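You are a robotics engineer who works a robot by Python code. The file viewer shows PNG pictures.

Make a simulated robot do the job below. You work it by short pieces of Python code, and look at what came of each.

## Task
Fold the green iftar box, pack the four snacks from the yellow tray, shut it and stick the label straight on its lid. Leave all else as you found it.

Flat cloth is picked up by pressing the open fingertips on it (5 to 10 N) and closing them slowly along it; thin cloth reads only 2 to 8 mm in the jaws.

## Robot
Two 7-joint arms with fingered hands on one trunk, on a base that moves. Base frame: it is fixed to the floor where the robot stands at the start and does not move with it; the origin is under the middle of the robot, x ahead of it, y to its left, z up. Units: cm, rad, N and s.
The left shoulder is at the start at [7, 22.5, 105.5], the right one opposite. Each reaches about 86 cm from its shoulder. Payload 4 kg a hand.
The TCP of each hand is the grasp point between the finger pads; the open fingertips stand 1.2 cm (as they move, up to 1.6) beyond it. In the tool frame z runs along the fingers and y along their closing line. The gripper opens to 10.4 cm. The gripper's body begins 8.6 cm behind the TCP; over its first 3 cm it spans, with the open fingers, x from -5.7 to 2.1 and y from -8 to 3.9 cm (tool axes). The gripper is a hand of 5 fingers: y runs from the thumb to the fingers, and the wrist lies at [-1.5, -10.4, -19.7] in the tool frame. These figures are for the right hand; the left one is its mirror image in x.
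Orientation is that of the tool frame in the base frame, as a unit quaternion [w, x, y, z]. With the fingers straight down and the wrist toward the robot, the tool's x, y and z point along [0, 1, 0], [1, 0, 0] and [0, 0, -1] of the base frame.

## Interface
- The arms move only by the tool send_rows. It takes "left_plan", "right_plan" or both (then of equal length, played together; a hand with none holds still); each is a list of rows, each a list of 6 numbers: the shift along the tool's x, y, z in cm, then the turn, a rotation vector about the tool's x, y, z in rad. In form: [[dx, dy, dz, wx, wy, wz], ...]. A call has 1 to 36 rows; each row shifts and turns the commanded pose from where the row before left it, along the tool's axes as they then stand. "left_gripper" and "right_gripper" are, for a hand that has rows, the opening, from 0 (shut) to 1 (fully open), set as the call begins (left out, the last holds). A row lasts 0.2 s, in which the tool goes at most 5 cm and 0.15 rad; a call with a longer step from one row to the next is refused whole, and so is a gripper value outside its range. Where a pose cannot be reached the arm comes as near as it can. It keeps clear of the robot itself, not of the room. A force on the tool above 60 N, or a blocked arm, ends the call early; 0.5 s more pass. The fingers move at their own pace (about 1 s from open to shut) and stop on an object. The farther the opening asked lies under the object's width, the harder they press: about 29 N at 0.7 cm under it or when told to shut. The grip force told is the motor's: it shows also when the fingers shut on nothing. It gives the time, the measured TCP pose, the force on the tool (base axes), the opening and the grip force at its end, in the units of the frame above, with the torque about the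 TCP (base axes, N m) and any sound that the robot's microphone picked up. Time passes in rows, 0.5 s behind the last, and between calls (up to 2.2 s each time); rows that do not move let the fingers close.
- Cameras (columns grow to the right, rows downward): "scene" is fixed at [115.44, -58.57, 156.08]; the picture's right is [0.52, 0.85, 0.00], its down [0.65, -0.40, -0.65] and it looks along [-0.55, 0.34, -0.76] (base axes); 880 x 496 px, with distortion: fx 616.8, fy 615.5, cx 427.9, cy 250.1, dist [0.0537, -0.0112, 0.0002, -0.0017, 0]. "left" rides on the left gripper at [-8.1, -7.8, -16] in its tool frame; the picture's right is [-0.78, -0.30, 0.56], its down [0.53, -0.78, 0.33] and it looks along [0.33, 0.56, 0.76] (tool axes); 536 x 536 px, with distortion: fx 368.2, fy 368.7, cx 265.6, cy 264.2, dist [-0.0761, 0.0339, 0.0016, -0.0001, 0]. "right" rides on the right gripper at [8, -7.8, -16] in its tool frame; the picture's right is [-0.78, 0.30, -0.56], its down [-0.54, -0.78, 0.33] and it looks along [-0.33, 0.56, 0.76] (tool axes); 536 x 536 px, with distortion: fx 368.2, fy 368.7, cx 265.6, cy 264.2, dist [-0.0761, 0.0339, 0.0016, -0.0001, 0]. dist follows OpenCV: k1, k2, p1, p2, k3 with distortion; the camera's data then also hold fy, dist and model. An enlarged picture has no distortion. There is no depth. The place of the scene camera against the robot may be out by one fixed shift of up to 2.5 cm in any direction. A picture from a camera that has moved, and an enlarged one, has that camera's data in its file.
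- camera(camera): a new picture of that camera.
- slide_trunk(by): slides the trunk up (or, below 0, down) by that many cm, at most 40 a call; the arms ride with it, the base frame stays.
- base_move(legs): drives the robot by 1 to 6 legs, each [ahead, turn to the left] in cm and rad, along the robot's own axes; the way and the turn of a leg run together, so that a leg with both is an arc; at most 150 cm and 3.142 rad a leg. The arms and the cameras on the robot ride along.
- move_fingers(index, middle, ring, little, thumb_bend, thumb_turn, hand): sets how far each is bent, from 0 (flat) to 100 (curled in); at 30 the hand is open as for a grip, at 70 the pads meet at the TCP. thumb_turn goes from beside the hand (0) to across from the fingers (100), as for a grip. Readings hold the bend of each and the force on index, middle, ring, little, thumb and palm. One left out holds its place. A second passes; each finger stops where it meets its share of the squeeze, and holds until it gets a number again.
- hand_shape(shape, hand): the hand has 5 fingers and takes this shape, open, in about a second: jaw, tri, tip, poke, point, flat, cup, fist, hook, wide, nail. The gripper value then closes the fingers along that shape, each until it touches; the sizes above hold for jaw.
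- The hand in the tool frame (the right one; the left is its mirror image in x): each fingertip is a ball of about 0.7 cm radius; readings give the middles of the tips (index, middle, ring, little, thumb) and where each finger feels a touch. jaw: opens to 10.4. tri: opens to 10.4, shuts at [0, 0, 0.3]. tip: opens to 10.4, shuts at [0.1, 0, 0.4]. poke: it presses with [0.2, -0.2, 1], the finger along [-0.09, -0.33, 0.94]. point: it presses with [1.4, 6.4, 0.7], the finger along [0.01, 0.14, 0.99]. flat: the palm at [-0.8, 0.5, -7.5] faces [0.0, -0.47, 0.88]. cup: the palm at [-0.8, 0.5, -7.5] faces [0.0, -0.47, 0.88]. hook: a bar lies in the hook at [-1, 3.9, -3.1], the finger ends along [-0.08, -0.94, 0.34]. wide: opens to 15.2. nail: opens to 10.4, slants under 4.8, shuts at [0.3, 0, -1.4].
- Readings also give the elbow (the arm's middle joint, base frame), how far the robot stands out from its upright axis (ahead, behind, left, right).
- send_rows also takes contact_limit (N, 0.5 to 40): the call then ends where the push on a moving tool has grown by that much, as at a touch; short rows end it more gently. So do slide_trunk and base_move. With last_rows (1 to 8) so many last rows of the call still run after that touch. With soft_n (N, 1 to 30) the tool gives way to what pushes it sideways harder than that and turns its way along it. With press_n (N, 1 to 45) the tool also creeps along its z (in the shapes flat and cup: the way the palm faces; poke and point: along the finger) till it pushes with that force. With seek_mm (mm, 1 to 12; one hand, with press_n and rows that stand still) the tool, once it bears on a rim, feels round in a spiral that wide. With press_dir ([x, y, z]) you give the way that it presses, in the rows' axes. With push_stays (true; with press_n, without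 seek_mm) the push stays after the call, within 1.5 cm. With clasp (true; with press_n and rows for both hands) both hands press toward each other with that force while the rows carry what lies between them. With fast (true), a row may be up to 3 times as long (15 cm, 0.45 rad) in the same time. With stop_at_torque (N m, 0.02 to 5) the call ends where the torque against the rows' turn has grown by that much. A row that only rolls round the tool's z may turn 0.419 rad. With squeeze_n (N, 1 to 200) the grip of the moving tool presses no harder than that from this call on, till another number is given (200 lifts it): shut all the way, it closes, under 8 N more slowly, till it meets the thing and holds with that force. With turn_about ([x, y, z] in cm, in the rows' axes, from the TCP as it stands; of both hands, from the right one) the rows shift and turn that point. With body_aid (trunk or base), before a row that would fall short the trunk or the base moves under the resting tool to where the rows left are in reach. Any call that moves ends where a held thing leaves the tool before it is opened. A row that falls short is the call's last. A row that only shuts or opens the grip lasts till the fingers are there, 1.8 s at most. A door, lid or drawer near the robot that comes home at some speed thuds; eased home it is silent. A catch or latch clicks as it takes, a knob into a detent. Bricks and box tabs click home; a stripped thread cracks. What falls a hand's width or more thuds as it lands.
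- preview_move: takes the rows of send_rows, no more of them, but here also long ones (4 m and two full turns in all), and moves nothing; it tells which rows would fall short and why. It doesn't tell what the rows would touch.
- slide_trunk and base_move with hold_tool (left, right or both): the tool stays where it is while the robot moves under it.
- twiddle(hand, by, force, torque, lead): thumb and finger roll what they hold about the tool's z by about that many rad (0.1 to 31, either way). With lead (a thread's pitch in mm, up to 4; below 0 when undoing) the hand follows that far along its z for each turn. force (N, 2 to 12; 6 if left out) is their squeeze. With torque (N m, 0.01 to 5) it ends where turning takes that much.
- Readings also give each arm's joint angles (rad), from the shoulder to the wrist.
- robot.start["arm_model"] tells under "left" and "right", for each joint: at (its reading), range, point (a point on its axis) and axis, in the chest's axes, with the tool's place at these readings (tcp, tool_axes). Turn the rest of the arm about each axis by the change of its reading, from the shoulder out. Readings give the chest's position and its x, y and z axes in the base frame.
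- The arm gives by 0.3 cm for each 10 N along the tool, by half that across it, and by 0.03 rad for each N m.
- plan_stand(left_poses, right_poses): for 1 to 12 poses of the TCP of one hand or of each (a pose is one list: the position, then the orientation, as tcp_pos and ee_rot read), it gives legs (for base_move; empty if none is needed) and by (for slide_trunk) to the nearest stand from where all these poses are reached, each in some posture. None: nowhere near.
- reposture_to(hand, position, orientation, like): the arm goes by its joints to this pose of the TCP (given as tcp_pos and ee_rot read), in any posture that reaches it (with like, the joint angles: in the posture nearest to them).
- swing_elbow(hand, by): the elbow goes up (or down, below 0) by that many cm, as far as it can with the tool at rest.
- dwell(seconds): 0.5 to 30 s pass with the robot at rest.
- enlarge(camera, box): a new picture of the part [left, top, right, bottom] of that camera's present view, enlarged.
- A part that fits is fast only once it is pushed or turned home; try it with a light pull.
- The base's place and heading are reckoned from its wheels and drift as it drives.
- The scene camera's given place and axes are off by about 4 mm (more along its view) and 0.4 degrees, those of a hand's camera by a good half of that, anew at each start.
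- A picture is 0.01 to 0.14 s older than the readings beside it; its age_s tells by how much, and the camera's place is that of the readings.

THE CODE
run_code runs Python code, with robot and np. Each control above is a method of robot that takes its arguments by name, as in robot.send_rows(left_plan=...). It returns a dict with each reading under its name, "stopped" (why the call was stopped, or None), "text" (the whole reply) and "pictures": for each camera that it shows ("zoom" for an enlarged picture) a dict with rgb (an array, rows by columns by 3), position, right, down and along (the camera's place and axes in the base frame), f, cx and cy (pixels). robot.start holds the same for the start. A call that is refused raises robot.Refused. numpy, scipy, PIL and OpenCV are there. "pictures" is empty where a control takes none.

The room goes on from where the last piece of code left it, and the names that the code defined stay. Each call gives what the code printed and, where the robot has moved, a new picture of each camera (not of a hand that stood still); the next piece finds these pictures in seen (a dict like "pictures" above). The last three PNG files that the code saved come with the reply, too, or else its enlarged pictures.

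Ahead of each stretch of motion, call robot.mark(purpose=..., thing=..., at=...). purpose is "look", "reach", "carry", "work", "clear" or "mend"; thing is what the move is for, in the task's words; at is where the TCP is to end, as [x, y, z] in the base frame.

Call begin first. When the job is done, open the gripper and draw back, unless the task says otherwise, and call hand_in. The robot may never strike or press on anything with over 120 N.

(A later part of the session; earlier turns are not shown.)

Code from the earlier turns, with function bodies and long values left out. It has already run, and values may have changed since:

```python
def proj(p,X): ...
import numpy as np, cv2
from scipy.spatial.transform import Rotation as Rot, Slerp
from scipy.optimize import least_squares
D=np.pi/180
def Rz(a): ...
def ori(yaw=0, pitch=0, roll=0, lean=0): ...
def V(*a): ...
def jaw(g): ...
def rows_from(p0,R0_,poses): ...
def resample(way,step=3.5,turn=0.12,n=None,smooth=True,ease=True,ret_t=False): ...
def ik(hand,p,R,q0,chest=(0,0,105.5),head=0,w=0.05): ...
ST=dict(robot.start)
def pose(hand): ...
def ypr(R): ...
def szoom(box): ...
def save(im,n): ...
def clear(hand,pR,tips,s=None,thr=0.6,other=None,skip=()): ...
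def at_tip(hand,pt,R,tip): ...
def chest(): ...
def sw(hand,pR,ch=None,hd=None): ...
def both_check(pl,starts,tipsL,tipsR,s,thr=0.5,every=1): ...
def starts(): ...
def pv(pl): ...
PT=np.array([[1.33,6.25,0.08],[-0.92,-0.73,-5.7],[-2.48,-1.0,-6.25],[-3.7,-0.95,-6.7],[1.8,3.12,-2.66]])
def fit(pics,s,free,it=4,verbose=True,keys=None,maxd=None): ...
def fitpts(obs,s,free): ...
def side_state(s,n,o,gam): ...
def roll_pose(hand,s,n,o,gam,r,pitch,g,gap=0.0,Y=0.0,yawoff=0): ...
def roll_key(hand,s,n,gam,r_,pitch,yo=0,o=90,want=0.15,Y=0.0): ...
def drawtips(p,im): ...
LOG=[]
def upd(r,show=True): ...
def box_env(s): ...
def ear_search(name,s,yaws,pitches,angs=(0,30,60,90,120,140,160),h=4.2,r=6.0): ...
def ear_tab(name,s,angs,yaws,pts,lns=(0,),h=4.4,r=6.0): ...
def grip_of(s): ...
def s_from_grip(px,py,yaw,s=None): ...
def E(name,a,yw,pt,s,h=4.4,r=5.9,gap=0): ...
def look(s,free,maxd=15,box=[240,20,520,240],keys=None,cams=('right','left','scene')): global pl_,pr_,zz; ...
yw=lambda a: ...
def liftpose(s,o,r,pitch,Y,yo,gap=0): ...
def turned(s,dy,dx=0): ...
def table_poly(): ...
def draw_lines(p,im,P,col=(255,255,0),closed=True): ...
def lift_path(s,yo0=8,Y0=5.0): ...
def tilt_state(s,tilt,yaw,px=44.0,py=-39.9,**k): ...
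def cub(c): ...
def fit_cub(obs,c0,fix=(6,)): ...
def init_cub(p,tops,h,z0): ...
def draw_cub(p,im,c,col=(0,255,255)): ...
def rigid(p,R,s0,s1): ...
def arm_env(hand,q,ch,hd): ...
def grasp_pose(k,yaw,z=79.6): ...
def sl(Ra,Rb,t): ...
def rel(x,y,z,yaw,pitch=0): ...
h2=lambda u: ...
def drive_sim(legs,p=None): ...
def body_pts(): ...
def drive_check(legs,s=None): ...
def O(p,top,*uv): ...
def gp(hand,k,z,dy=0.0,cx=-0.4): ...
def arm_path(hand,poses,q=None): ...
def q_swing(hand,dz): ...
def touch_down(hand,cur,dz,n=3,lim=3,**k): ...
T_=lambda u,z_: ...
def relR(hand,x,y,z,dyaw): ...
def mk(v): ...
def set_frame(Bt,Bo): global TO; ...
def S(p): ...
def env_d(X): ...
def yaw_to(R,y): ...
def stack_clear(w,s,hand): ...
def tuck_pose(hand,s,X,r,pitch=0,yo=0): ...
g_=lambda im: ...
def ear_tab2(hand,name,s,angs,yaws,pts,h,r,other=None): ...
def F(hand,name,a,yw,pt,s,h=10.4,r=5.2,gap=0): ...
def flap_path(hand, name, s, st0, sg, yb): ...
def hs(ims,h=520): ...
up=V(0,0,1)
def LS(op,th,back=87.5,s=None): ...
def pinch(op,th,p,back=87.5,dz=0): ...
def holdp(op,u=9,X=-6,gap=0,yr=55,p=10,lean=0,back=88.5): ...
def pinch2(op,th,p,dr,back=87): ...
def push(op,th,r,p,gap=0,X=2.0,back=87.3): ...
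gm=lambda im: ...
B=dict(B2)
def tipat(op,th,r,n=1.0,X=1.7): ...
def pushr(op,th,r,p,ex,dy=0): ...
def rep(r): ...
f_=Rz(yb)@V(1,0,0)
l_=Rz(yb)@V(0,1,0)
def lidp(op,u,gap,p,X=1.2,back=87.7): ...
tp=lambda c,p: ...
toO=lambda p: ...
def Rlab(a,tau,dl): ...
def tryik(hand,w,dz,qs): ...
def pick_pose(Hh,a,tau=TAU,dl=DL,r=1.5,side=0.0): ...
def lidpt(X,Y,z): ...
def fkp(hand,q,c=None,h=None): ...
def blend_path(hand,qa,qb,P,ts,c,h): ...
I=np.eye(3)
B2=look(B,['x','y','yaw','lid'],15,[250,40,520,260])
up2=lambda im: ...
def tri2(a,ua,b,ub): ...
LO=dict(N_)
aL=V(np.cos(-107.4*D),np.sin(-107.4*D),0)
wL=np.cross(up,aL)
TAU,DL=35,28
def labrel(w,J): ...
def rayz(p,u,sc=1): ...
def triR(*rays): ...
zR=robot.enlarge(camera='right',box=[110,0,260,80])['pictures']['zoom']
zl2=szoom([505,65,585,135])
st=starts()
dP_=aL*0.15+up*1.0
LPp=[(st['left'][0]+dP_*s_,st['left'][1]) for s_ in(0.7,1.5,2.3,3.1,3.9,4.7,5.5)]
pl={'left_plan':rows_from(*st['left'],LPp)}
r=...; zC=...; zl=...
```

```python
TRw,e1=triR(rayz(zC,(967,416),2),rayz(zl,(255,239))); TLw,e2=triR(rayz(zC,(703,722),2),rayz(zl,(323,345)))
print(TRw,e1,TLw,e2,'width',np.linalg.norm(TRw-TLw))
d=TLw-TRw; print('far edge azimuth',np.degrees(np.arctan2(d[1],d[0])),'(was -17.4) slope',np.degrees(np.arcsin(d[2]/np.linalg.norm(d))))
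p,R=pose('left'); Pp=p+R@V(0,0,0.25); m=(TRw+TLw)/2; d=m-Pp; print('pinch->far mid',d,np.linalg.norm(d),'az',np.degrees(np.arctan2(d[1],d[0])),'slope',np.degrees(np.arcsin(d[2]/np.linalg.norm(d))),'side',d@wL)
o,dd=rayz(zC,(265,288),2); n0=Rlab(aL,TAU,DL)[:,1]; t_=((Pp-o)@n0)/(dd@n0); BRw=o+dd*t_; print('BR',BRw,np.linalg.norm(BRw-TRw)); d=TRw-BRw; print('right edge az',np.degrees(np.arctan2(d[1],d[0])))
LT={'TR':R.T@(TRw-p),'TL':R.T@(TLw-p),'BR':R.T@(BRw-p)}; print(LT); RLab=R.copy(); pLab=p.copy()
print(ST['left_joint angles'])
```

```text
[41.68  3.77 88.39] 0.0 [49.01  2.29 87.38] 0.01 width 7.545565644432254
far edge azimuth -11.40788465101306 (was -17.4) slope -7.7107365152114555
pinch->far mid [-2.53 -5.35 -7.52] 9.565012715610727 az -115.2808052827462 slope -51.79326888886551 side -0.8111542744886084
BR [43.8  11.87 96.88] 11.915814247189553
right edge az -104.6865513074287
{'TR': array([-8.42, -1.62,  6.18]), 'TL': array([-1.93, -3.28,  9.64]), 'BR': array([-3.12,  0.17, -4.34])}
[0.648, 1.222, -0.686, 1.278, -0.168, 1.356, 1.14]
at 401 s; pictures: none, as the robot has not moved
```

```python
c1,h1=chest()
PV=V(0,0,0.25)
def labframe(LT):
    e=LT['TL']-LT['TR']; e=e/np.linalg.norm(e); m=(LT['TL']+LT['TR'])/2; c=m-PV; c=c-e*(c@e); L=np.linalg.norm(c); c=c/L
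    return np.stack([c,e,np.cross(c,e)],1),m,L
def place(LT,slope,far):
    Fm,m,L=labframe(LT); c=f_*np.cos(slope*D)-up*np.sin(slope*D); R=np.stack([c,l_,np.cross(c,l_)],1)@Fm.T
    return far-R@m,R
B.update({k:B2[k] for k in('x','y','yaw')}); B['lid']=94.5; yb=B['yaw']-90; f_=Rz(yb)@V(1,0,0); l_=Rz(yb)@V(0,1,0)
XC,YT=-1.9,-6.05
for sl_ in(50,42,35):
    w=place(LT,sl_,lidpt(XC,YT,88.0)); b=ik('left',*w,V(0.5,0,-1.3,1.6,-1.3,-1.6,1.1),c1,h1)
    print(sl_,w[0].round(1),ypr(w[1]).round(0),sw('left',w),round(b[1],2),b[0].round(2),b[2][3].round(0),clear('left',w,jaw(0),B,4,('right',pose('right'),PT)))
HV=place(LT,44,lidpt(XC,YT,88.0))
qa=np.array(ST['left_joint angles']); qb=ik('left',*HV,V(0.5,0,-1.2,1.6,-1.2,-1.6,1.1),c1,h1)[0]
st=starts()
P=[w[0] for w in resample([(st['left'][0],I),(V(44,3,98),I),(V(40,-10,99.5),I),(V(41,-23,98),I),(HV[0],I)],n=20,ease=False)]
ts=np.linspace(0,1,21)[1:]
WP,Q=blend_path('left',qa,qb,P,ts,c1,h1)
def labpts(w,LT=LT): return np.array([w[0]+w[1]@LT[k] for k in('TR','TL')])
for w,q in zip(WP,Q):
    X=labpts(w); print(w[0].round(1),ypr(w[1]).round(0),q.round(2),X[:,2].round(1),env_d(X)['sign'].min().round(1),clear('left',w,jaw(0),B,3,('right',pose('right'),PT)))
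```

```text
50 [ 44.6 -30.1  95.4] [ 0. 63. 25.] 43.8 0.0 [ 0.71  0.03 -1.16  1.76 -0.99 -1.47  0.75] [22.  1. 85.] {}
42 [ 43.7 -29.8  94.5] [ 3. 71. 22.] 44.7 0.0 [ 0.67  0.06 -1.23  1.72 -1.16 -1.46  0.9 ] [21.  2. 85.] {}
35 [ 43.  -29.6  93.5] [ 6. 78. 20.] 46.1 0.0 [ 0.66  0.08 -1.29  1.66 -1.31 -1.47  1.04] [21.  2. 84.] {}
[46.4  7.3 96.6] [-87.  50.  23.] [ 0.66  1.33 -0.71  1.46 -0.22  1.22  1.13] [88.5 87.8] 8.2 {}
[45.3  5.6 97.3] [-88.  44.  28.] [ 0.68  1.4  -0.74  1.61 -0.26  1.08  1.11] [88.5 88.2] 8.6 {}
[44.4  3.7 97.8] [-89.  40.  32.] [ 0.71  1.46 -0.76  1.75 -0.31  0.93  1.1 ] [88.4 88.7] 8.9 {}
[43.5  1.9 98.2] [-89.  36.  37.] [ 0.74  1.5  -0.79  1.88 -0.36  0.79  1.08] [88.4 89.3] 9.3 {}
[42.6 -0.  98.6] [-89.  34.  42.] [ 0.76  1.52 -0.82  1.99 -0.41  0.65  1.07] [88.5 90. ] 9.9 {}
[41.8 -2.  98.9] [-87.  34.  46.] [ 0.77  1.53 -0.84  2.09 -0.45  0.51  1.06] [88.6 90.7] 10.6 {}
[41.1 -4.  99.1] [-85.  35.  50.] [ 0.78  1.52 -0.87  2.18 -0.5   0.37  1.04] [88.8 91.4] 11.5 {}
[40.6 -6.  99.3] [-80.  38.  54.] [ 0.77  1.49 -0.9   2.25 -0.55  0.23  1.03] [89.1 92.1] 12.5 {}
[40.1 -8.1 99.5] [-74.  44.  56.] [ 0.76  1.44 -0.92  2.3  -0.6   0.09  1.01] [89.4 92.6] 13.8 {}
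[ 40.  -10.2  99.5] [-65.  51.  56.] [ 0.74  1.37 -0.95  2.34 -0.65 -0.05  1.  ] [89.7 93.1] 15.1 {}
[ 40.  -12.3  99.4] [-56.  59.  54.] [ 0.71  1.27 -0.97  2.35 -0.69 -0.19  0.98] [89.9 93.3] 16.6 {}
[ 40.1 -14.5  99.3] [-48.  66.  51.] [ 0.68  1.16 -1.    2.35 -0.74 -0.33  0.97] [90.2 93.4] 18.2 {}
[ 40.3 -16.6  99.1] [-41.  71.  46.] [ 0.65  1.04 -1.03  2.34 -0.79 -0.47  0.96] [90.5 93.3] 19.9 {}
[ 40.5 -18.7  98.8] [-35.  74.  41.] [ 0.63  0.9  -1.05  2.32 -0.84 -0.61  0.94] [90.8 93.1] 21.6 {}
[ 40.7 -20.8  98.4] [-29.  75.  35.] [ 0.61  0.75 -1.08  2.28 -0.88 -0.75  0.93] [91.  92.7] 23.3 {}
[ 41.  -22.8  98. ] [-24.  75.  30.] [ 0.59  0.61 -1.1   2.23 -0.93 -0.89  0.91] [91.1 92.1] 25.0 {}
[ 41.4 -24.8  97.5] [-19.  74.  25.] [ 0.59  0.46 -1.13  2.15 -0.98 -1.03  0.9 ] [90.9 91.4] 26.6 {}
[ 42.  -26.7  96.8] [-13.  72.  22.] [ 0.61  0.32 -1.16  2.05 -1.03 -1.17  0.89] [90.4 90.4] 28.0 {}
[ 42.9 -28.4  95.9] [-6. 70. 22.] [ 0.64  0.18 -1.18  1.91 -1.08 -1.31  0.87] [89.4 89.3] 29.0 {}
[ 43.9 -29.9  94.7] [ 3. 69. 23.] [ 0.68  0.05 -1.21  1.74 -1.12 -1.45  0.86] [88. 88.] 29.5 {}
at 401 s; pictures: scene
```

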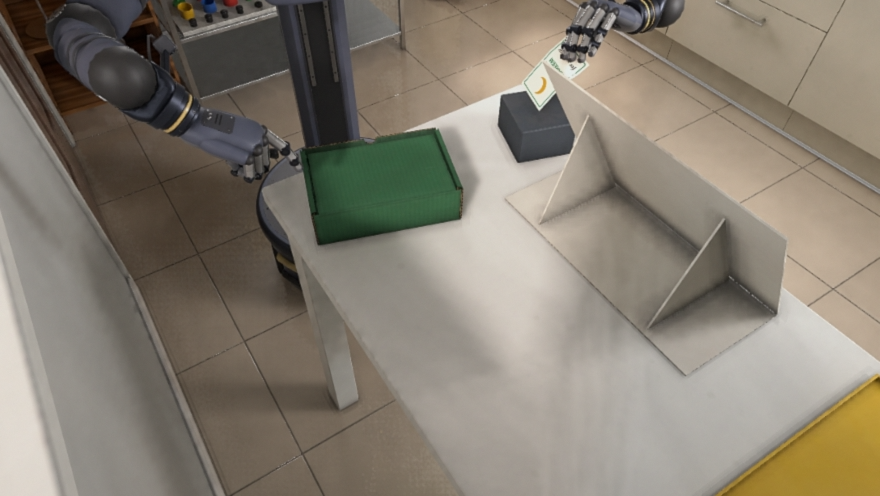

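```python
eT=labframe(LT)[0][:,1]
def blend2(hand,qa,qb,P,ts,c,h,e0,e1):
    out=[];Q=[]; q=qa.copy(); idx=[0,1,3,6]
    for p,t in zip(P,ts):
        ql=qa*(1-t)+qb*t
        def f(x):
            qq=ql.copy(); qq[idx]=x; w=fkp(hand,qq,c,h); return np.r_[w[0]-p,10*((w[1]@eT)[2]-(e0*(1-t)+e1*t)),0.01*(x-ql[idx])]
        x=least_squares(f,q[idx]).x; q=ql.copy(); q[idx]=x; Q.append(q); out.append((np.array(p),fkp(hand,q,c,h)[1]))
    return out,Q
WP,Q=blend2('left',qa,qb,P,ts,c1,h1,(st['left'][1]@eT)[2],0.0)
WP[-1]=HV
LPp=resample([st['left']]+WP,n=22)
q=qa.copy()
for w in LPp:
    q,e,pts=ik('left',*w,q,c1,h1); X=labpts(w); print(w[0].round(1),ypr(w[1]).round(0),round(e,1),q.round(2),pts[3].round(0),X[:,2].round(1),env_d(X)['sign'].min().round(1),clear('left',w,jaw(0),B,3,('right',pose('right'),PT)))
pl={'left_plan':rows_from(*st['left'],LPp)}
print(np.linalg.norm(np.array(pl['left_plan'])[:,3:],axis=1).round(2),np.linalg.norm(np.array(pl['left_plan'])[:,:3],axis=1).round(1)); pv(pl)
```

```text
[47.2  8.1 96. ] [-86.  55.  19.] 0.0 [ 0.64  1.26 -0.69  1.35 -0.18  1.29  1.16] [ 16.  35. 102.] [88.7 87.6] 8.0 {}
[46.2  7.  96.7] [-87.  50.  20.] 0.0 [ 0.65  1.33 -0.69  1.48 -0.23  1.19  1.19] [ 14.  36. 104.] [88.9 87.8] 8.7 {}
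[45.1  5.2 97.4] [-86.  44.  22.] 0.0 [ 0.66  1.4  -0.7   1.63 -0.28  1.05  1.24] [ 13.  37. 105.] [89.1 88.2] 9.7 {}
[43.9  2.9 98. ] [-84.  41.  23.] 0.0 [ 0.66  1.45 -0.7   1.79 -0.35  0.87  1.32] [ 12.  37. 107.] [89.5 88.6] 10.9 {}
[42.8  0.4 98.5] [-81.  39.  23.] 0.0 [ 0.67  1.49 -0.71  1.94 -0.41  0.69  1.4 ] [ 12.  38. 108.] [89.8 89. ] 12.3 {}
[41.8 -2.1 98.9] [-77.  40.  24.] 0.0 [ 0.68  1.5  -0.73  2.06 -0.48  0.51  1.49] [ 12.  38. 108.] [90.2 89.4] 13.9 {}
[40.9 -4.7 99.2] [-72.  43.  24.] 0.0 [ 0.68  1.49 -0.76  2.17 -0.55  0.33  1.57] [ 12.  38. 108.] [90.6 89.9] 15.7 {}
[40.3 -7.4 99.4] [-67.  47.  24.] 0.0 [ 0.73  1.44 -0.85  2.25 -0.63  0.15  1.63] [ 13.  37. 107.] [91.  90.4] 17.5 {}
[40.  -9.9 99.5] [-63.  52.  24.] 0.0 [ 0.77  1.38 -0.94  2.3  -0.64 -0.03  1.59] [ 14.  36. 105.] [91.5 90.9] 19.2 {}
[ 40.  -12.2  99.4] [-58.  57.  23.] 0.0 [ 0.73  1.29 -0.96  2.32 -0.68 -0.18  1.55] [ 16.  35. 103.] [91.8 91.3] 20.7 {}
[ 40.1 -14.4  99.3] [-53.  61.  22.] 0.0 [ 0.7   1.18 -0.99  2.33 -0.73 -0.32  1.5 ] [ 17.  33. 100.] [92.1 91.6] 22.0 {}
[ 40.3 -16.5  99.1] [-48.  66.  21.] 0.0 [ 0.67  1.06 -1.02  2.33 -0.78 -0.46  1.44] [18. 31. 97.] [92.3 91.9] 23.3 {}
[ 40.4 -18.5  98.8] [-42.  69.  21.] 0.0 [ 0.65  0.94 -1.05  2.31 -0.83 -0.6   1.36] [20. 28. 94.] [92.4 92. ] 24.4 {}
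[ 40.6 -20.3  98.5] [-36.  71.  20.] 0.0 [ 0.63  0.82 -1.08  2.29 -0.87 -0.73  1.27] [20. 25. 91.] [92.3 92. ] 25.3 {}
[ 40.8 -22.   98.2] [-31.  73.  20.] 0.0 [ 0.63  0.69 -1.11  2.25 -0.91 -0.85  1.17] [21. 22. 89.] [92.1 91.9] 26.1 {}
[ 41.1 -23.6  97.9] [-25.  73.  20.] 0.0 [ 0.62  0.57 -1.14  2.2  -0.94 -0.96  1.08] [21. 19. 87.] [91.8 91.6] 26.8 {}
[ 41.4 -25.   97.4] [-20.  73.  21.] 0.0 [ 0.62  0.46 -1.16  2.14 -0.98 -1.07  1.  ] [21. 15. 86.] [91.3 91.2] 27.4 {}
[ 41.9 -26.3  97. ] [-15.  72.  21.] 0.0 [ 0.62  0.36 -1.17  2.07 -1.01 -1.16  0.93] [21. 12. 85.] [90.7 90.6] 28.0 {}
[ 42.4 -27.5  96.4] [-10.  71.  22.] 0.0 [ 0.62  0.26 -1.17  1.99 -1.05 -1.24  0.88] [21.  8. 84.] [90.  89.9] 28.5 {}
[ 42.9 -28.6  95.8] [-5. 70. 22.] 0.0 [ 0.63  0.16 -1.17  1.9  -1.09 -1.31  0.85] [21.  5. 84.] [89.2 89.2] 29.0 {}
[ 43.6 -29.5  95.1] [ 0. 70. 23.] 0.0 [ 0.63  0.08 -1.17  1.79 -1.13 -1.38  0.84] [20.  3. 84.] [88.4 88.4] 29.3 {}
[ 43.9 -29.9  94.7] [ 3. 69. 23.] 0.0 [ 0.64  0.04 -1.17  1.74 -1.16 -1.41  0.84] [20.  1. 84.] [88. 88.] 29.5 {}
[0.05 0.09 0.09 0.09 0.07 0.07 0.08 0.09 0.09 0.09 0.09 0.09 0.09 0.09 0.09 0.09 0.09 0.09 0.09 0.09 0.09 0.05] [0.8 1.7 2.2 2.7 2.7 2.8 2.7 2.7 2.5 2.3 2.2 2.1 2.  1.9 1.7 1.6 1.5 1.5 1.4 1.4 1.3 0.7]
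preview: every row is in reach
at 401 s; pictures: scene
```

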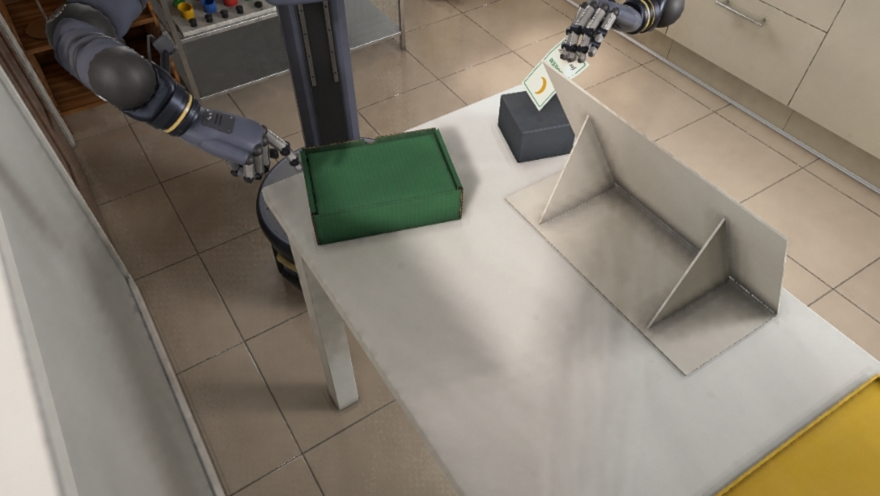

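```python
robot.mark(purpose='carry',thing='label',at=[float(v) for v in HV[0]])
r=robot.send_rows(**pl); upd(r); print(ST['left_joint angles'],ST['chest position'])
def shots():
    global zS,zRr,zLl
    X=labpts(pose('left'))
    zS=szoom([335,105,445,225])
    pr=robot.camera(camera='right')['pictures']['right']; 
    zRr=robot.enlarge(camera='right',box=[40,20,300,280])['pictures']['zoom']
    zLl=robot.enlarge(camera='left',box=[230,170,530,470])['pictures']['zoom']
    tg=np.array([lidpt(XC+3.85,YT,85.5),lidpt(XC-3.85,YT,85.5),lidpt(XC-3.85,YT+11.5,85.25),lidpt(XC+3.85,YT+11.5,85.25)])
    for p,nm,sc in((zS,'a',1),(zRr,'b',2),(zLl,'c',2)):
        im=np.ascontiguousarray(up2(p['rgb']) if sc==2 else p['rgb'].copy())
        uv=(proj(p,tg)+0.5)*sc-0.5; cv2.polylines(im,[np.int32(uv*16)],True,(255,60,60),1,cv2.LINE_AA,4)
        print(nm,'pred TR,TL',((proj(p,X)+0.5)*sc-0.5).round(0).tolist()); save(im,nm)
shots()
```

```text
t 405.7 stopped: None
  left [43.78, -30.09, 94.55] ypl [ 2.7 70.  23.4] F [0.0, 0.1, 0.3] w 0.0 ff [15.1, 10.2, 0.1, 0.0, 24.8, 0.0] elb [17.82, 1.08, 82.27] touch [[-0.72, 0.07, 0.24], [0.9, -0.05, 0.27], None, None, [-0.03, 0.01, 0.25]]
  right [44.01, -48.7, 92.55] ypl [59.8  2.7  3.9] F [0.1, -1.5, 0.8] w 9.59 ff [0.1, 0.0, 0.0, 0.0, 0.1, 0.0] elb [11.28, -61.28, 102.76] touch None
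[0.565, 0.014, -1.103, 1.738, -1.223, -1.33, 0.815] [-11.54, -13.66, 109.97]
a pred TR,TL [[270.0, 346.0], [463.0, 313.0]]
b pred TR,TL [[900.0, 734.0], [935.0, 491.0]]
c pred TR,TL [[815.0, 476.0], [564.0, 766.0]]
at 406 s; pictures: scene, left, a.png, b.png, c.png
```

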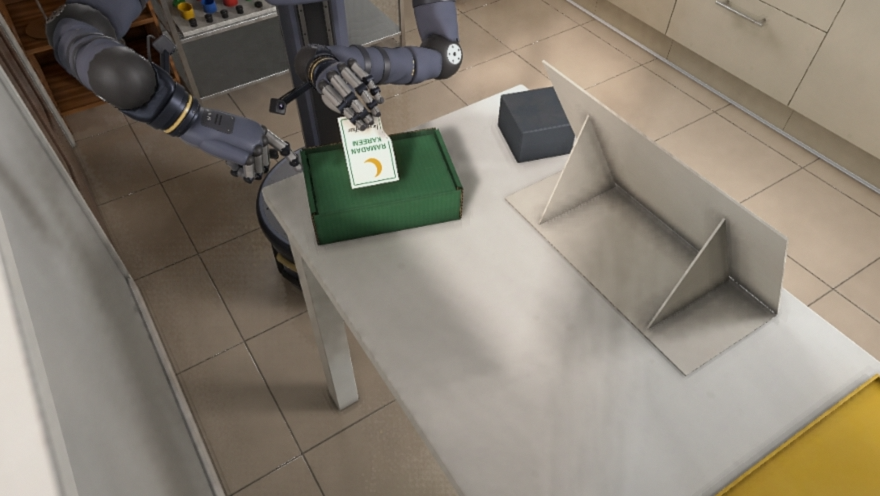

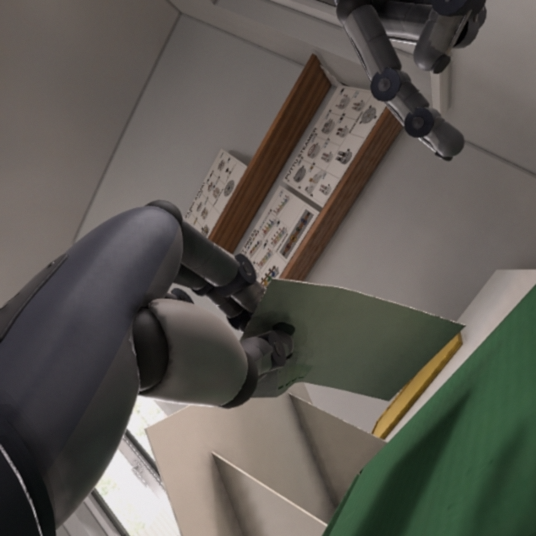

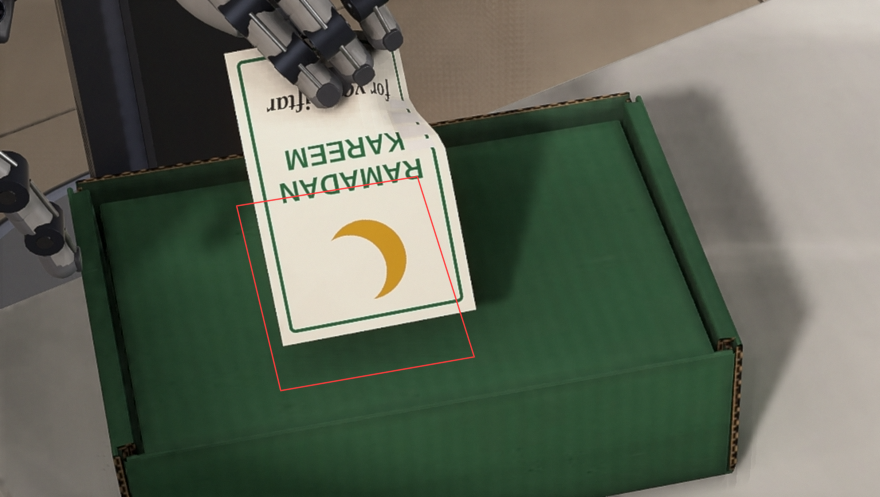

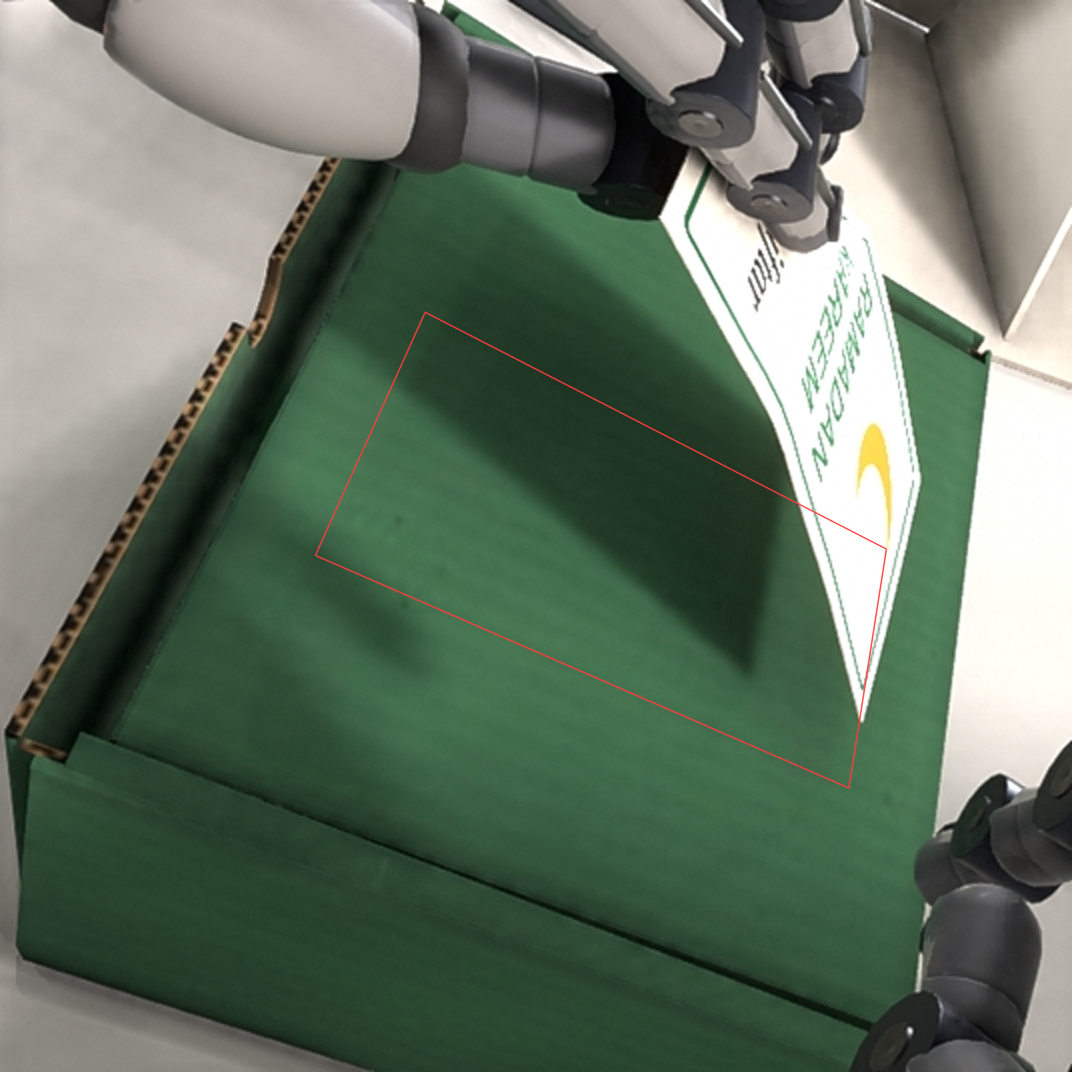

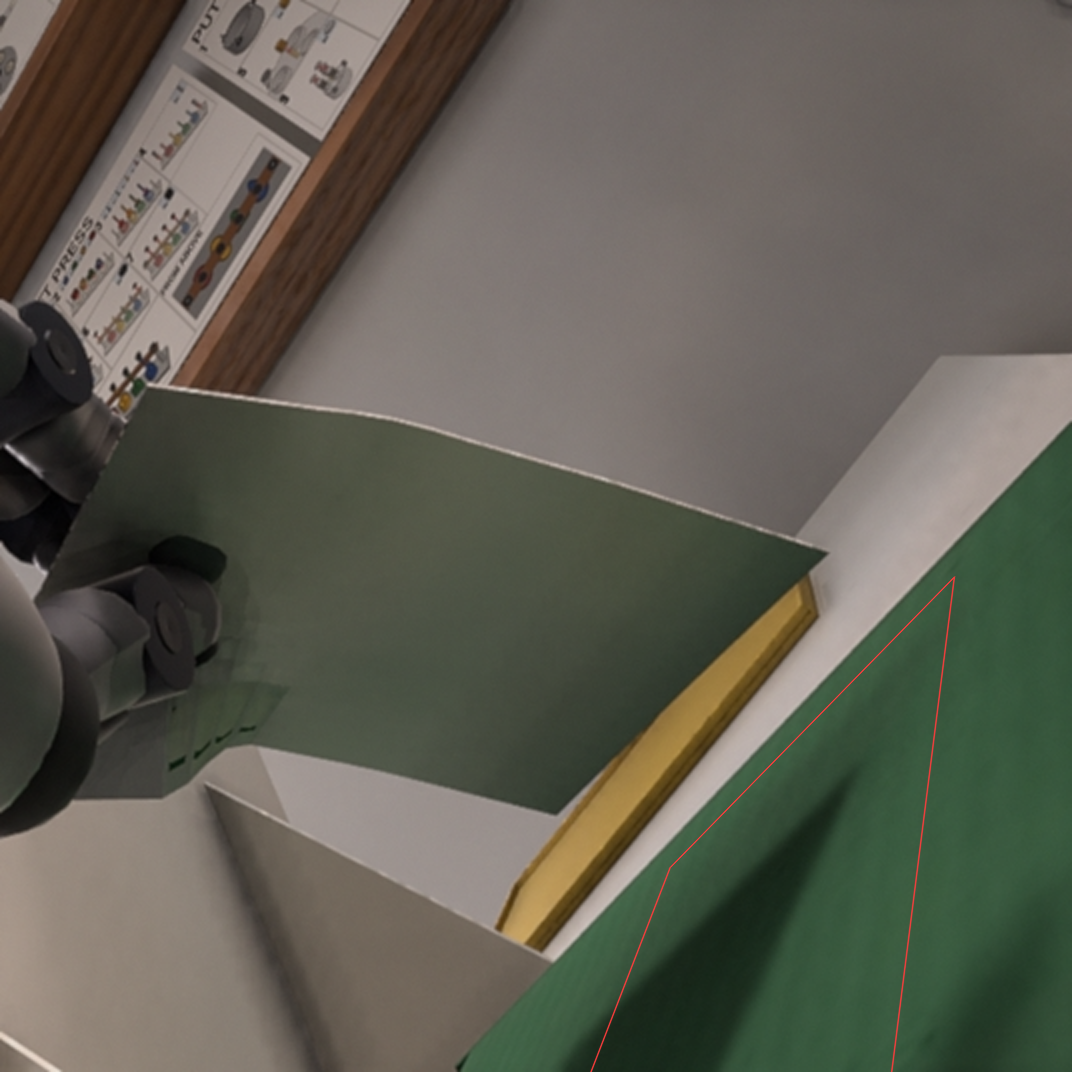

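```python
def boxc(P): d=np.array(P)-V(B['x'],B['y'],0); return V(d@l_,-d@f_,d[2]).round(2)
obs={'TR':((283,346),(862,723),(829,552)),'TL':((476,309),(920,480),(556,814)),'BR':((224,53),(659,215),(148,384))}
Wc={}
for k,(a,b,c) in obs.items():
    ra,rb,rc=rayz(zS,a),rayz(zRr,b,2),rayz(zLl,c,2)
    Wc[k],e=triR(ra,rb,rc); print(k,boxc(Wc[k]),e,'| s+r',boxc(triR(ra,rb)[0]),'s+l',boxc(triR(ra,rc)[0]),'r+l',boxc(triR(rb,rc)[0]))
print('width',np.linalg.norm(Wc['TL']-Wc['TR']),'right edge',np.linalg.norm(Wc['BR']-Wc['TR']))
p,R=pose('left'); print('pinch',boxc(p+R@PV), 'tips',[boxc(p+R@np.array(t_)) for t_ in ST['left_fingertips']])
# lid corners
print('lid front-left',boxc(triR(rayz(zS,(620,121)),rayz(zRr,(456,33),2))[0]))
print('lid front-right',[boxc(v) if i==0 else v for i,v in enumerate(triR(rayz(zS,(100,203)),rayz(zRr,(112,742),2)))])
print('lid back-left',[boxc(v) if i==0 else v for i,v in enumerate(triR(rayz(zS,(714,351)),rayz(zRr,(974,356),2)))])
print('wall top front-right',[boxc(v) if i==0 else v for i,v in enumerate(triR(rayz(zS,(77,183)),rayz(zRr,(10,730),2)))])
```

```text
TR [-5.32 -5.39 87.1 ] 0.08 | s+r [-5.39 -5.42 87.17] s+l [-5.33 -5.27 87.07] r+l [-5.23 -5.48 87.04]
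TL [ 2.25 -5.68 87.56] 0.1 | s+r [ 2.17 -5.73 87.64] s+l [ 2.24 -5.54 87.53] r+l [ 2.41 -5.81 87.48]
BR [-5.49  2.52 95.2 ] 0.16 | s+r [-5.59  2.44 95.23] s+l [-5.52  2.77 95.12] r+l [-5.4   2.48 95.17]
width 7.5924513201217545 right edge 11.321067497854585
pinch [-1.76  0.9  94.47] tips [array([-2.26,  0.34, 94.55]), array([-1.  ,  0.94, 95.05]), array([ 0.47,  2.28, 95.42]), array([ 1.18,  3.39, 96.83]), array([-1.73,  1.13, 94.08])]
lid front-left [11.32  7.2  85.27]
lid front-right [array([-11.27,   7.08,  85.16]), np.float64(0.01)]
lid back-left [array([11.28, -7.88, 85.38]), np.float64(0.06)]
wall top front-right [array([-12.  ,   8.34,  85.44]), np.float64(0.06)]
at 406 s; pictures: none, as the robot has not moved
```

```python
kk,e=triR(rayz(zRr,(775,410),2),rayz(zLl,(397,420),2)); print('kink',boxc(kk),e,np.linalg.norm(kk-Wc['BR']),np.linalg.norm(kk-Wc['TR']))
p,R=pose('left'); LT={k:R.T@(Wc[k]-p) for k in Wc}
Fm,m,L=labframe(LT); print('chord',L,'pinch offset along edge',(m-PV)@Fm[:,1])
YT=-6.1; zf=85.42
w0=place(LT,48,lidpt(XC,YT,zf)); print(w0[0].round(2),ypr(w0[1]).round(1),boxc(w0[0]+w0[1]@PV))
JL=np.array(ST['left_fingertips'])*[-1,1,1]
Xp_=boxc(w0[0]+w0[1]@PV)[0]
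def lay(h,ch,dt):
    R=Rot.from_rotvec(l_*dt*D).as_matrix()@w0[1]; Y=YT+np.sqrt(ch**2-h**2); return lidpt(Xp_,Y,zf+h)-R@PV,R
def presspose(X,Y,gap,yr=80,p=4,lean=0,z=None):
    zl_=85.4-0.2*(Y+7.9)/15 if z is None else z
    return at_tip('right',lidpt(X,Y,zl_+0.72+gap),ori(yb+yr,p,0,lean),PT[0])
Bf=dict(B,back=88,lid=92.8)
for h,dt in((5,0),(4,0),(3.5,0),(3.5,8),(3.2,8),(3,15),(2.6,20)):
    w=lay(h,9.45,dt); print(h,dt,boxc(w[0]),ypr(w[1]).round(0),sw('left',w),clear('left',w,JL,Bf,2.5,('right',presspose(XC,-4.4,0),PT)))
print(arm_path('left',[w0,lay(3.5,9.4,8)]))
w=presspose(XC,-4.4,0); print(sw('right',w),clear('right',w,PT,Bf,3),arm_path('right',[w])[0])
```

```text
kink [-5.31 -0.57 92.91] 0.03 3.8499490176251414 7.546394732468646
chord 9.611538244648493 pinch offset along edge 0.03799548228734942
[ 44.27 -30.43  92.65] [ 4.4 68.6 20.2] [-1.94  0.33 92.56]
5 0 [-2.06  2.12 90.51] [ 4. 69. 20.] 46.3 {}
4 0 [-2.06  2.67 89.51] [ 4. 69. 20.] 46.4 {'thumb/front': 1.7, 'thumb/lid': 1.7, 'thumb/tuck': 1.7}
3.5 0 [-2.06  2.88 89.01] [ 4. 69. 20.] 46.5 {'thumb/front': 1.2, 'thumb/lid': 1.2, 'thumb/tuck': 1.2, 'thumb_tip/lid': 2.4}
3.5 8 [-2.06  2.87 89.03] [ 1. 61. 23.] 45.1 {'thumb/front': 1.8, 'thumb/lid': 1.9, 'thumb/tuck': 1.9, 'thumb_tip/lid': 2.5}
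3.2 8 [-2.06  2.98 88.73] [ 1. 61. 23.] 45.2 {'thumb/front': 1.5, 'thumb/lid': 1.6, 'thumb/tuck': 1.6, 'thumb_tip/lid': 2.2}
3 15 [-2.06  3.04 88.56] [-2. 53. 25.] 44.3 {'thumb/lid': 1.6, 'thumb/front': 1.9, 'thumb_tip/lid': 2.0, 'thumb/tuck': 2.0, 'index_tip/lid': 2.3}
2.6 20 [-2.06  3.15 88.17] [-4. 48. 26.] 44.0 {'thumb/lid': 1.4, 'thumb_tip/lid': 1.6, 'index_tip/lid': 1.8, 'thumb/front': 1.9, 'thumb/tuck': 1.9, 'middle_tip/lid': 2.4, 'index/lid': 2.4}
([(np.float64(0.0), 33.9, 136.0, 82.0, array([17., -0., 82.])), (np.float64(0.0), 35.8, 138.2, 81.0, array([16.,  0., 81.]))], array([ 0.48, -0.02, -1.11,  1.7 , -1.19, -1.4 ,  0.83]))
54.7 {'index_tip/lid': -0.1, 'index/lid': 0.6, 'thumb/lid': 2.2, 'thumb_tip/lid': 2.4, 'middle/lid': 2.4, 'ring/back': 2.9, 'ring/lid': 2.9, 'index_tip/back': 3.0} [(np.float64(0.0), 43.3, 114.9, 99.0, array([ 14., -57.,  99.]))]
at 406 s; pictures: none, as the robot has not moved
```

```python
st=starts(); pm=pose('left'); off=st['left'][0]-pm[0]; print(off)
wH=(w0[0]+up*0.45,w0[1])
LPp=resample([st['left'],wH],n=4)
pl={'left_plan':rows_from(*st['left'],LPp)}
if pv(pl):
    robot.mark(purpose='carry',thing='label',at=[float(v) for v in wH[0]])
    r=robot.send_rows(**pl); upd(r); shots(); print([boxc(x) for x in labpts(pose('left'))])
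```

```text
[0.03 0.21 0.01]
preview: every row is in reach
t 407.4 stopped: None
  left [44.15, -30.34, 93.21] ypl [ 4.7 68.4 20.6] F [0.0, 0.2, 0.6] w 0.0 ff [15.1, 9.2, 0.1, 0.0, 24.5, 0.1] elb [18.11, -0.23, 82.81] touch [[-0.71, -0.01, 0.3], [0.86, 0.0, 0.31], None, None, [0.05, 0.02, 0.29]]
  right [44.01, -48.71, 92.54] ypl [59.8  2.7  4.1] F [0.0, 0.4, 0.1] w 9.59 ff [0.1, 0.0, 0.1, 0.0, 0.0, 0.0] elb [11.28, -61.28, 102.76] touch None
a pred TR,TL [[271.0, 379.0], [462.0, 347.0]]
b pred TR,TL [[895.0, 780.0], [910.0, 544.0]]
c pred TR,TL [[795.0, 497.0], [548.0, 782.0]]
[array([-6.07, -6.6 , 86.71]), array([ 1.46, -6.29, 86.36])]
at 407 s; pictures: scene, left, a.png, b.png, c.png
```

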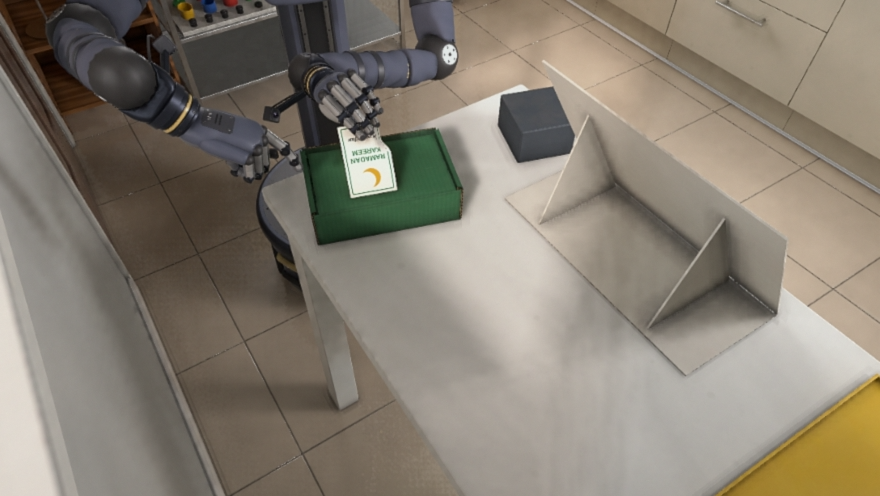

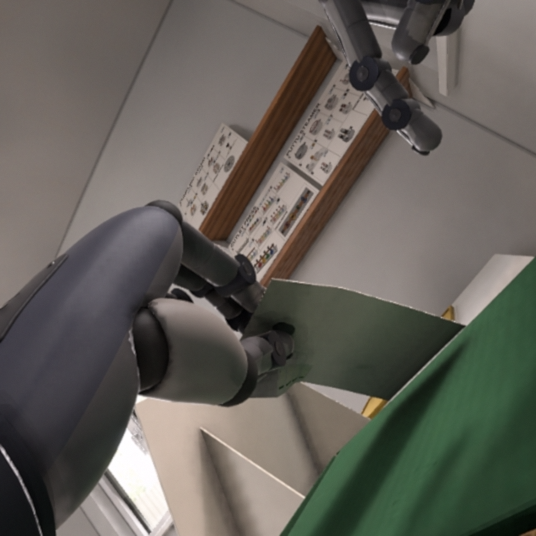

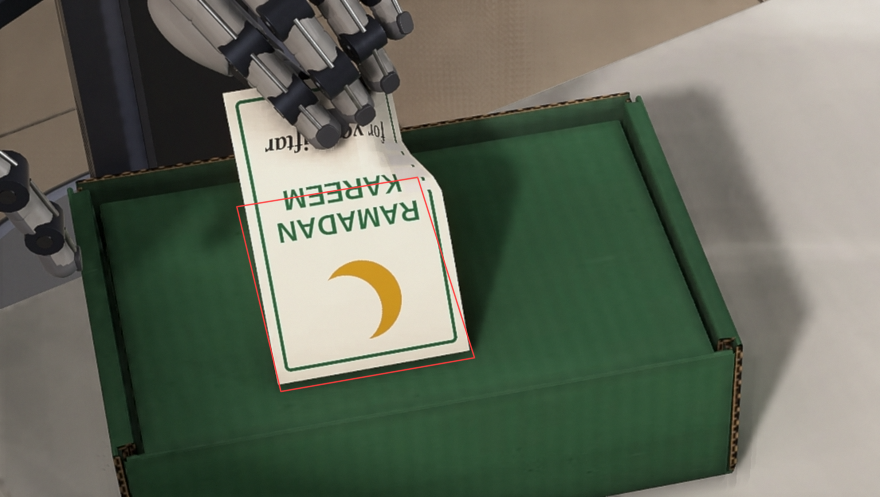

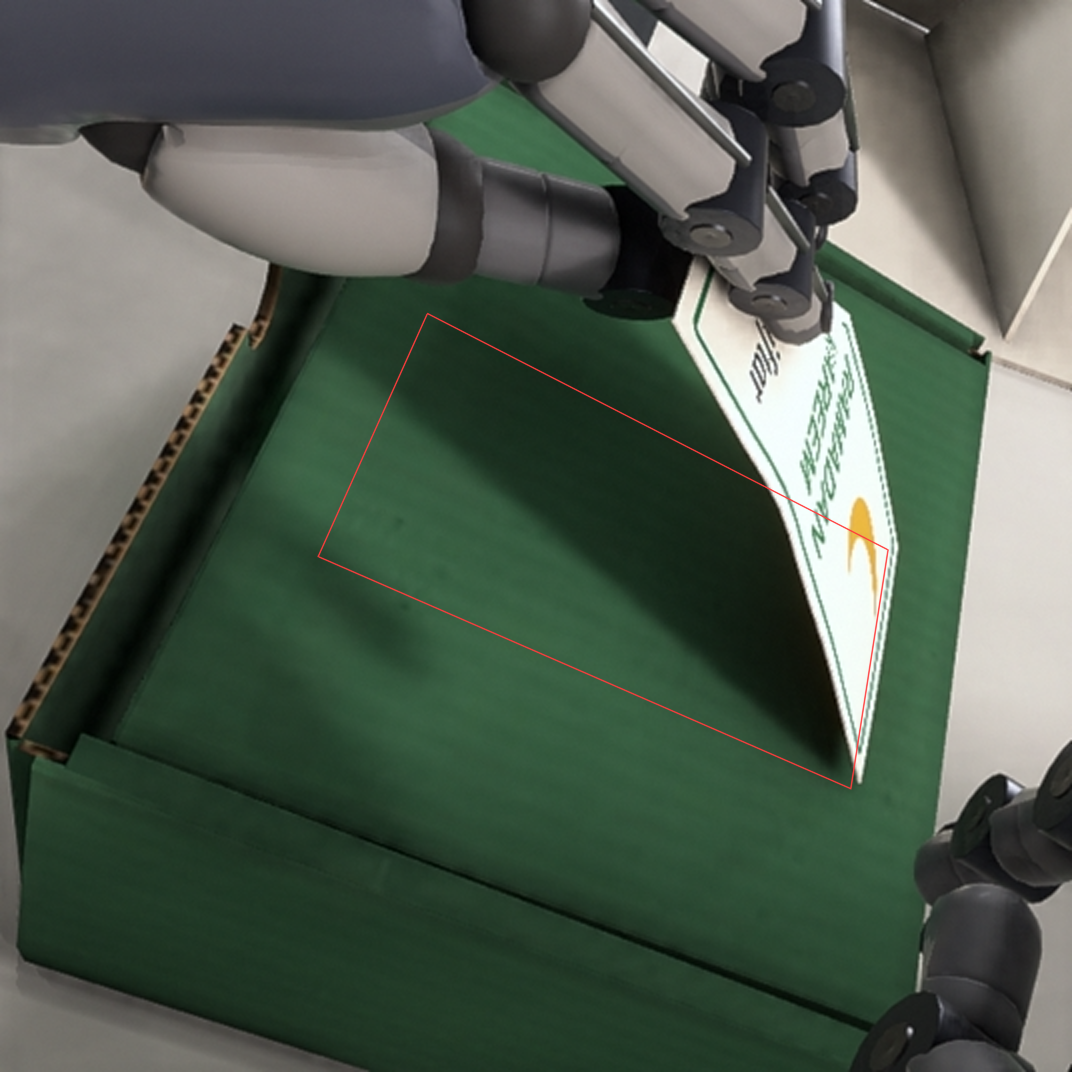

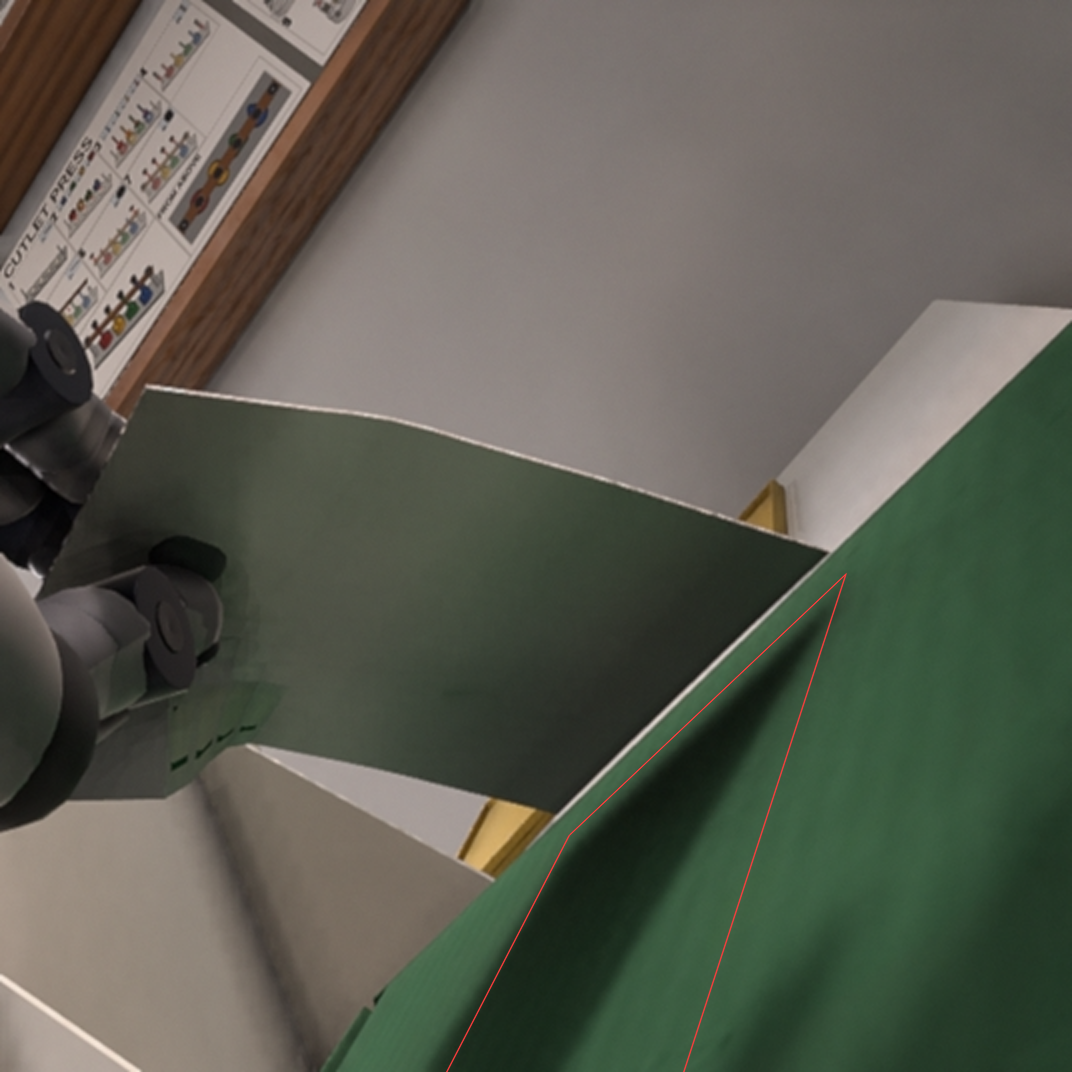

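```python
obs={'TR':((279,384),(861,784),(829,551)),'TL':((470,351),(899,545),(554,814)),'BR':((222,93),(673,320),(146,385))}
Wc={}
for k,(a,b,c) in obs.items():
    Wc[k],e=triR(rayz(zS,a),rayz(zRr,b,2),rayz(zLl,c,2)); print(k,boxc(Wc[k]),e)
st=starts()
seq6=[(7.1,9.6,0),(6.5,9.65,0.5),(5.8,9.66,1),(5.0,9.62,2),(4.2,9.55,3),(3.5,9.45,4),(3.0,9.36,5)]
LPp=[lay(*a) for a in seq6]
print([boxc(w[0]+w[1]@PV) for w in LPp],boxc(pose('left')[0]+pose('left')[1]@PV)); print(clear('left',LPp[-1],JL,Bf,2.5))
pl={'left_plan':rows_from(*st['left'],LPp)}
e_=boxc(Wc['TL'])-boxc(Wc['TR']); s_=boxc(Wc['TR'])-boxc(Wc['BR']); print('edge yaw',np.degrees(e_[1]/e_[0]),'side yaw',np.degrees(s_[0]/11.3))
if abs(e_[1])<0.2 and abs(s_[0])<0.3 and pv(pl):
    robot.mark(purpose='carry',thing='label (lay it on the lid)',at=[float(v) for v in LPp[-1][0]])
    r=robot.send_rows(**pl,contact_limit=5); upd(r); shots()
```

```text
TR [-5.82 -6.17 85.89] 0.07
TL [ 1.81 -6.17 85.92] 0.04
BR [-5.91  1.67 94.04] 0.12
[array([-1.94,  0.36, 92.52]), array([-1.94,  1.03, 91.92]), array([-1.94,  1.62, 91.22]), array([-1.94,  2.12, 90.42]), array([-1.94,  2.48, 89.62]), array([-1.94,  2.68, 88.92]), array([-1.94,  2.77, 88.42])] [-1.88  0.47 93.12]
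{'thumb/front': 1.1, 'thumb/lid': 1.2, 'thumb/tuck': 1.2, 'thumb_tip/lid': 1.9, 'index_tip/lid': 2.4}
edge yaw 0.0 side yaw 0.4563380669183541
preview: every row is in reach
t 410.1 stopped: None
  left [41.93, -29.65, 88.65] ypl [ 3.4 62.5 22.1] F [-0.3, 0.3, 0.4] w 0.0 ff [15.6, 9.7, 0.2, 0.0, 25.4, 0.0] elb [16.9, 0.7, 81.79] touch [[-0.72, 0.1, 0.29], [1.18, -0.14, 0.32], None, None, [0.01, -0.03, 0.25]]
  right [44.02, -48.71, 92.54] ypl [59.8  2.7  4.1] F [0.6, -0.6, -0.8] w 9.59 ff [0.0, 0.0, 0.0, 0.0, 0.0, 0.1] elb [11.28, -61.28, 102.76] touch None
a pred TR,TL [[272.0, 421.0], [452.0, 388.0]]
b pred TR,TL [[677.0, 846.0], [707.0, 619.0]]
c pred TR,TL [[810.0, 484.0], [561.0, 772.0]]
at 410 s; pictures: scene, left, a.png, b.png, c.png
```

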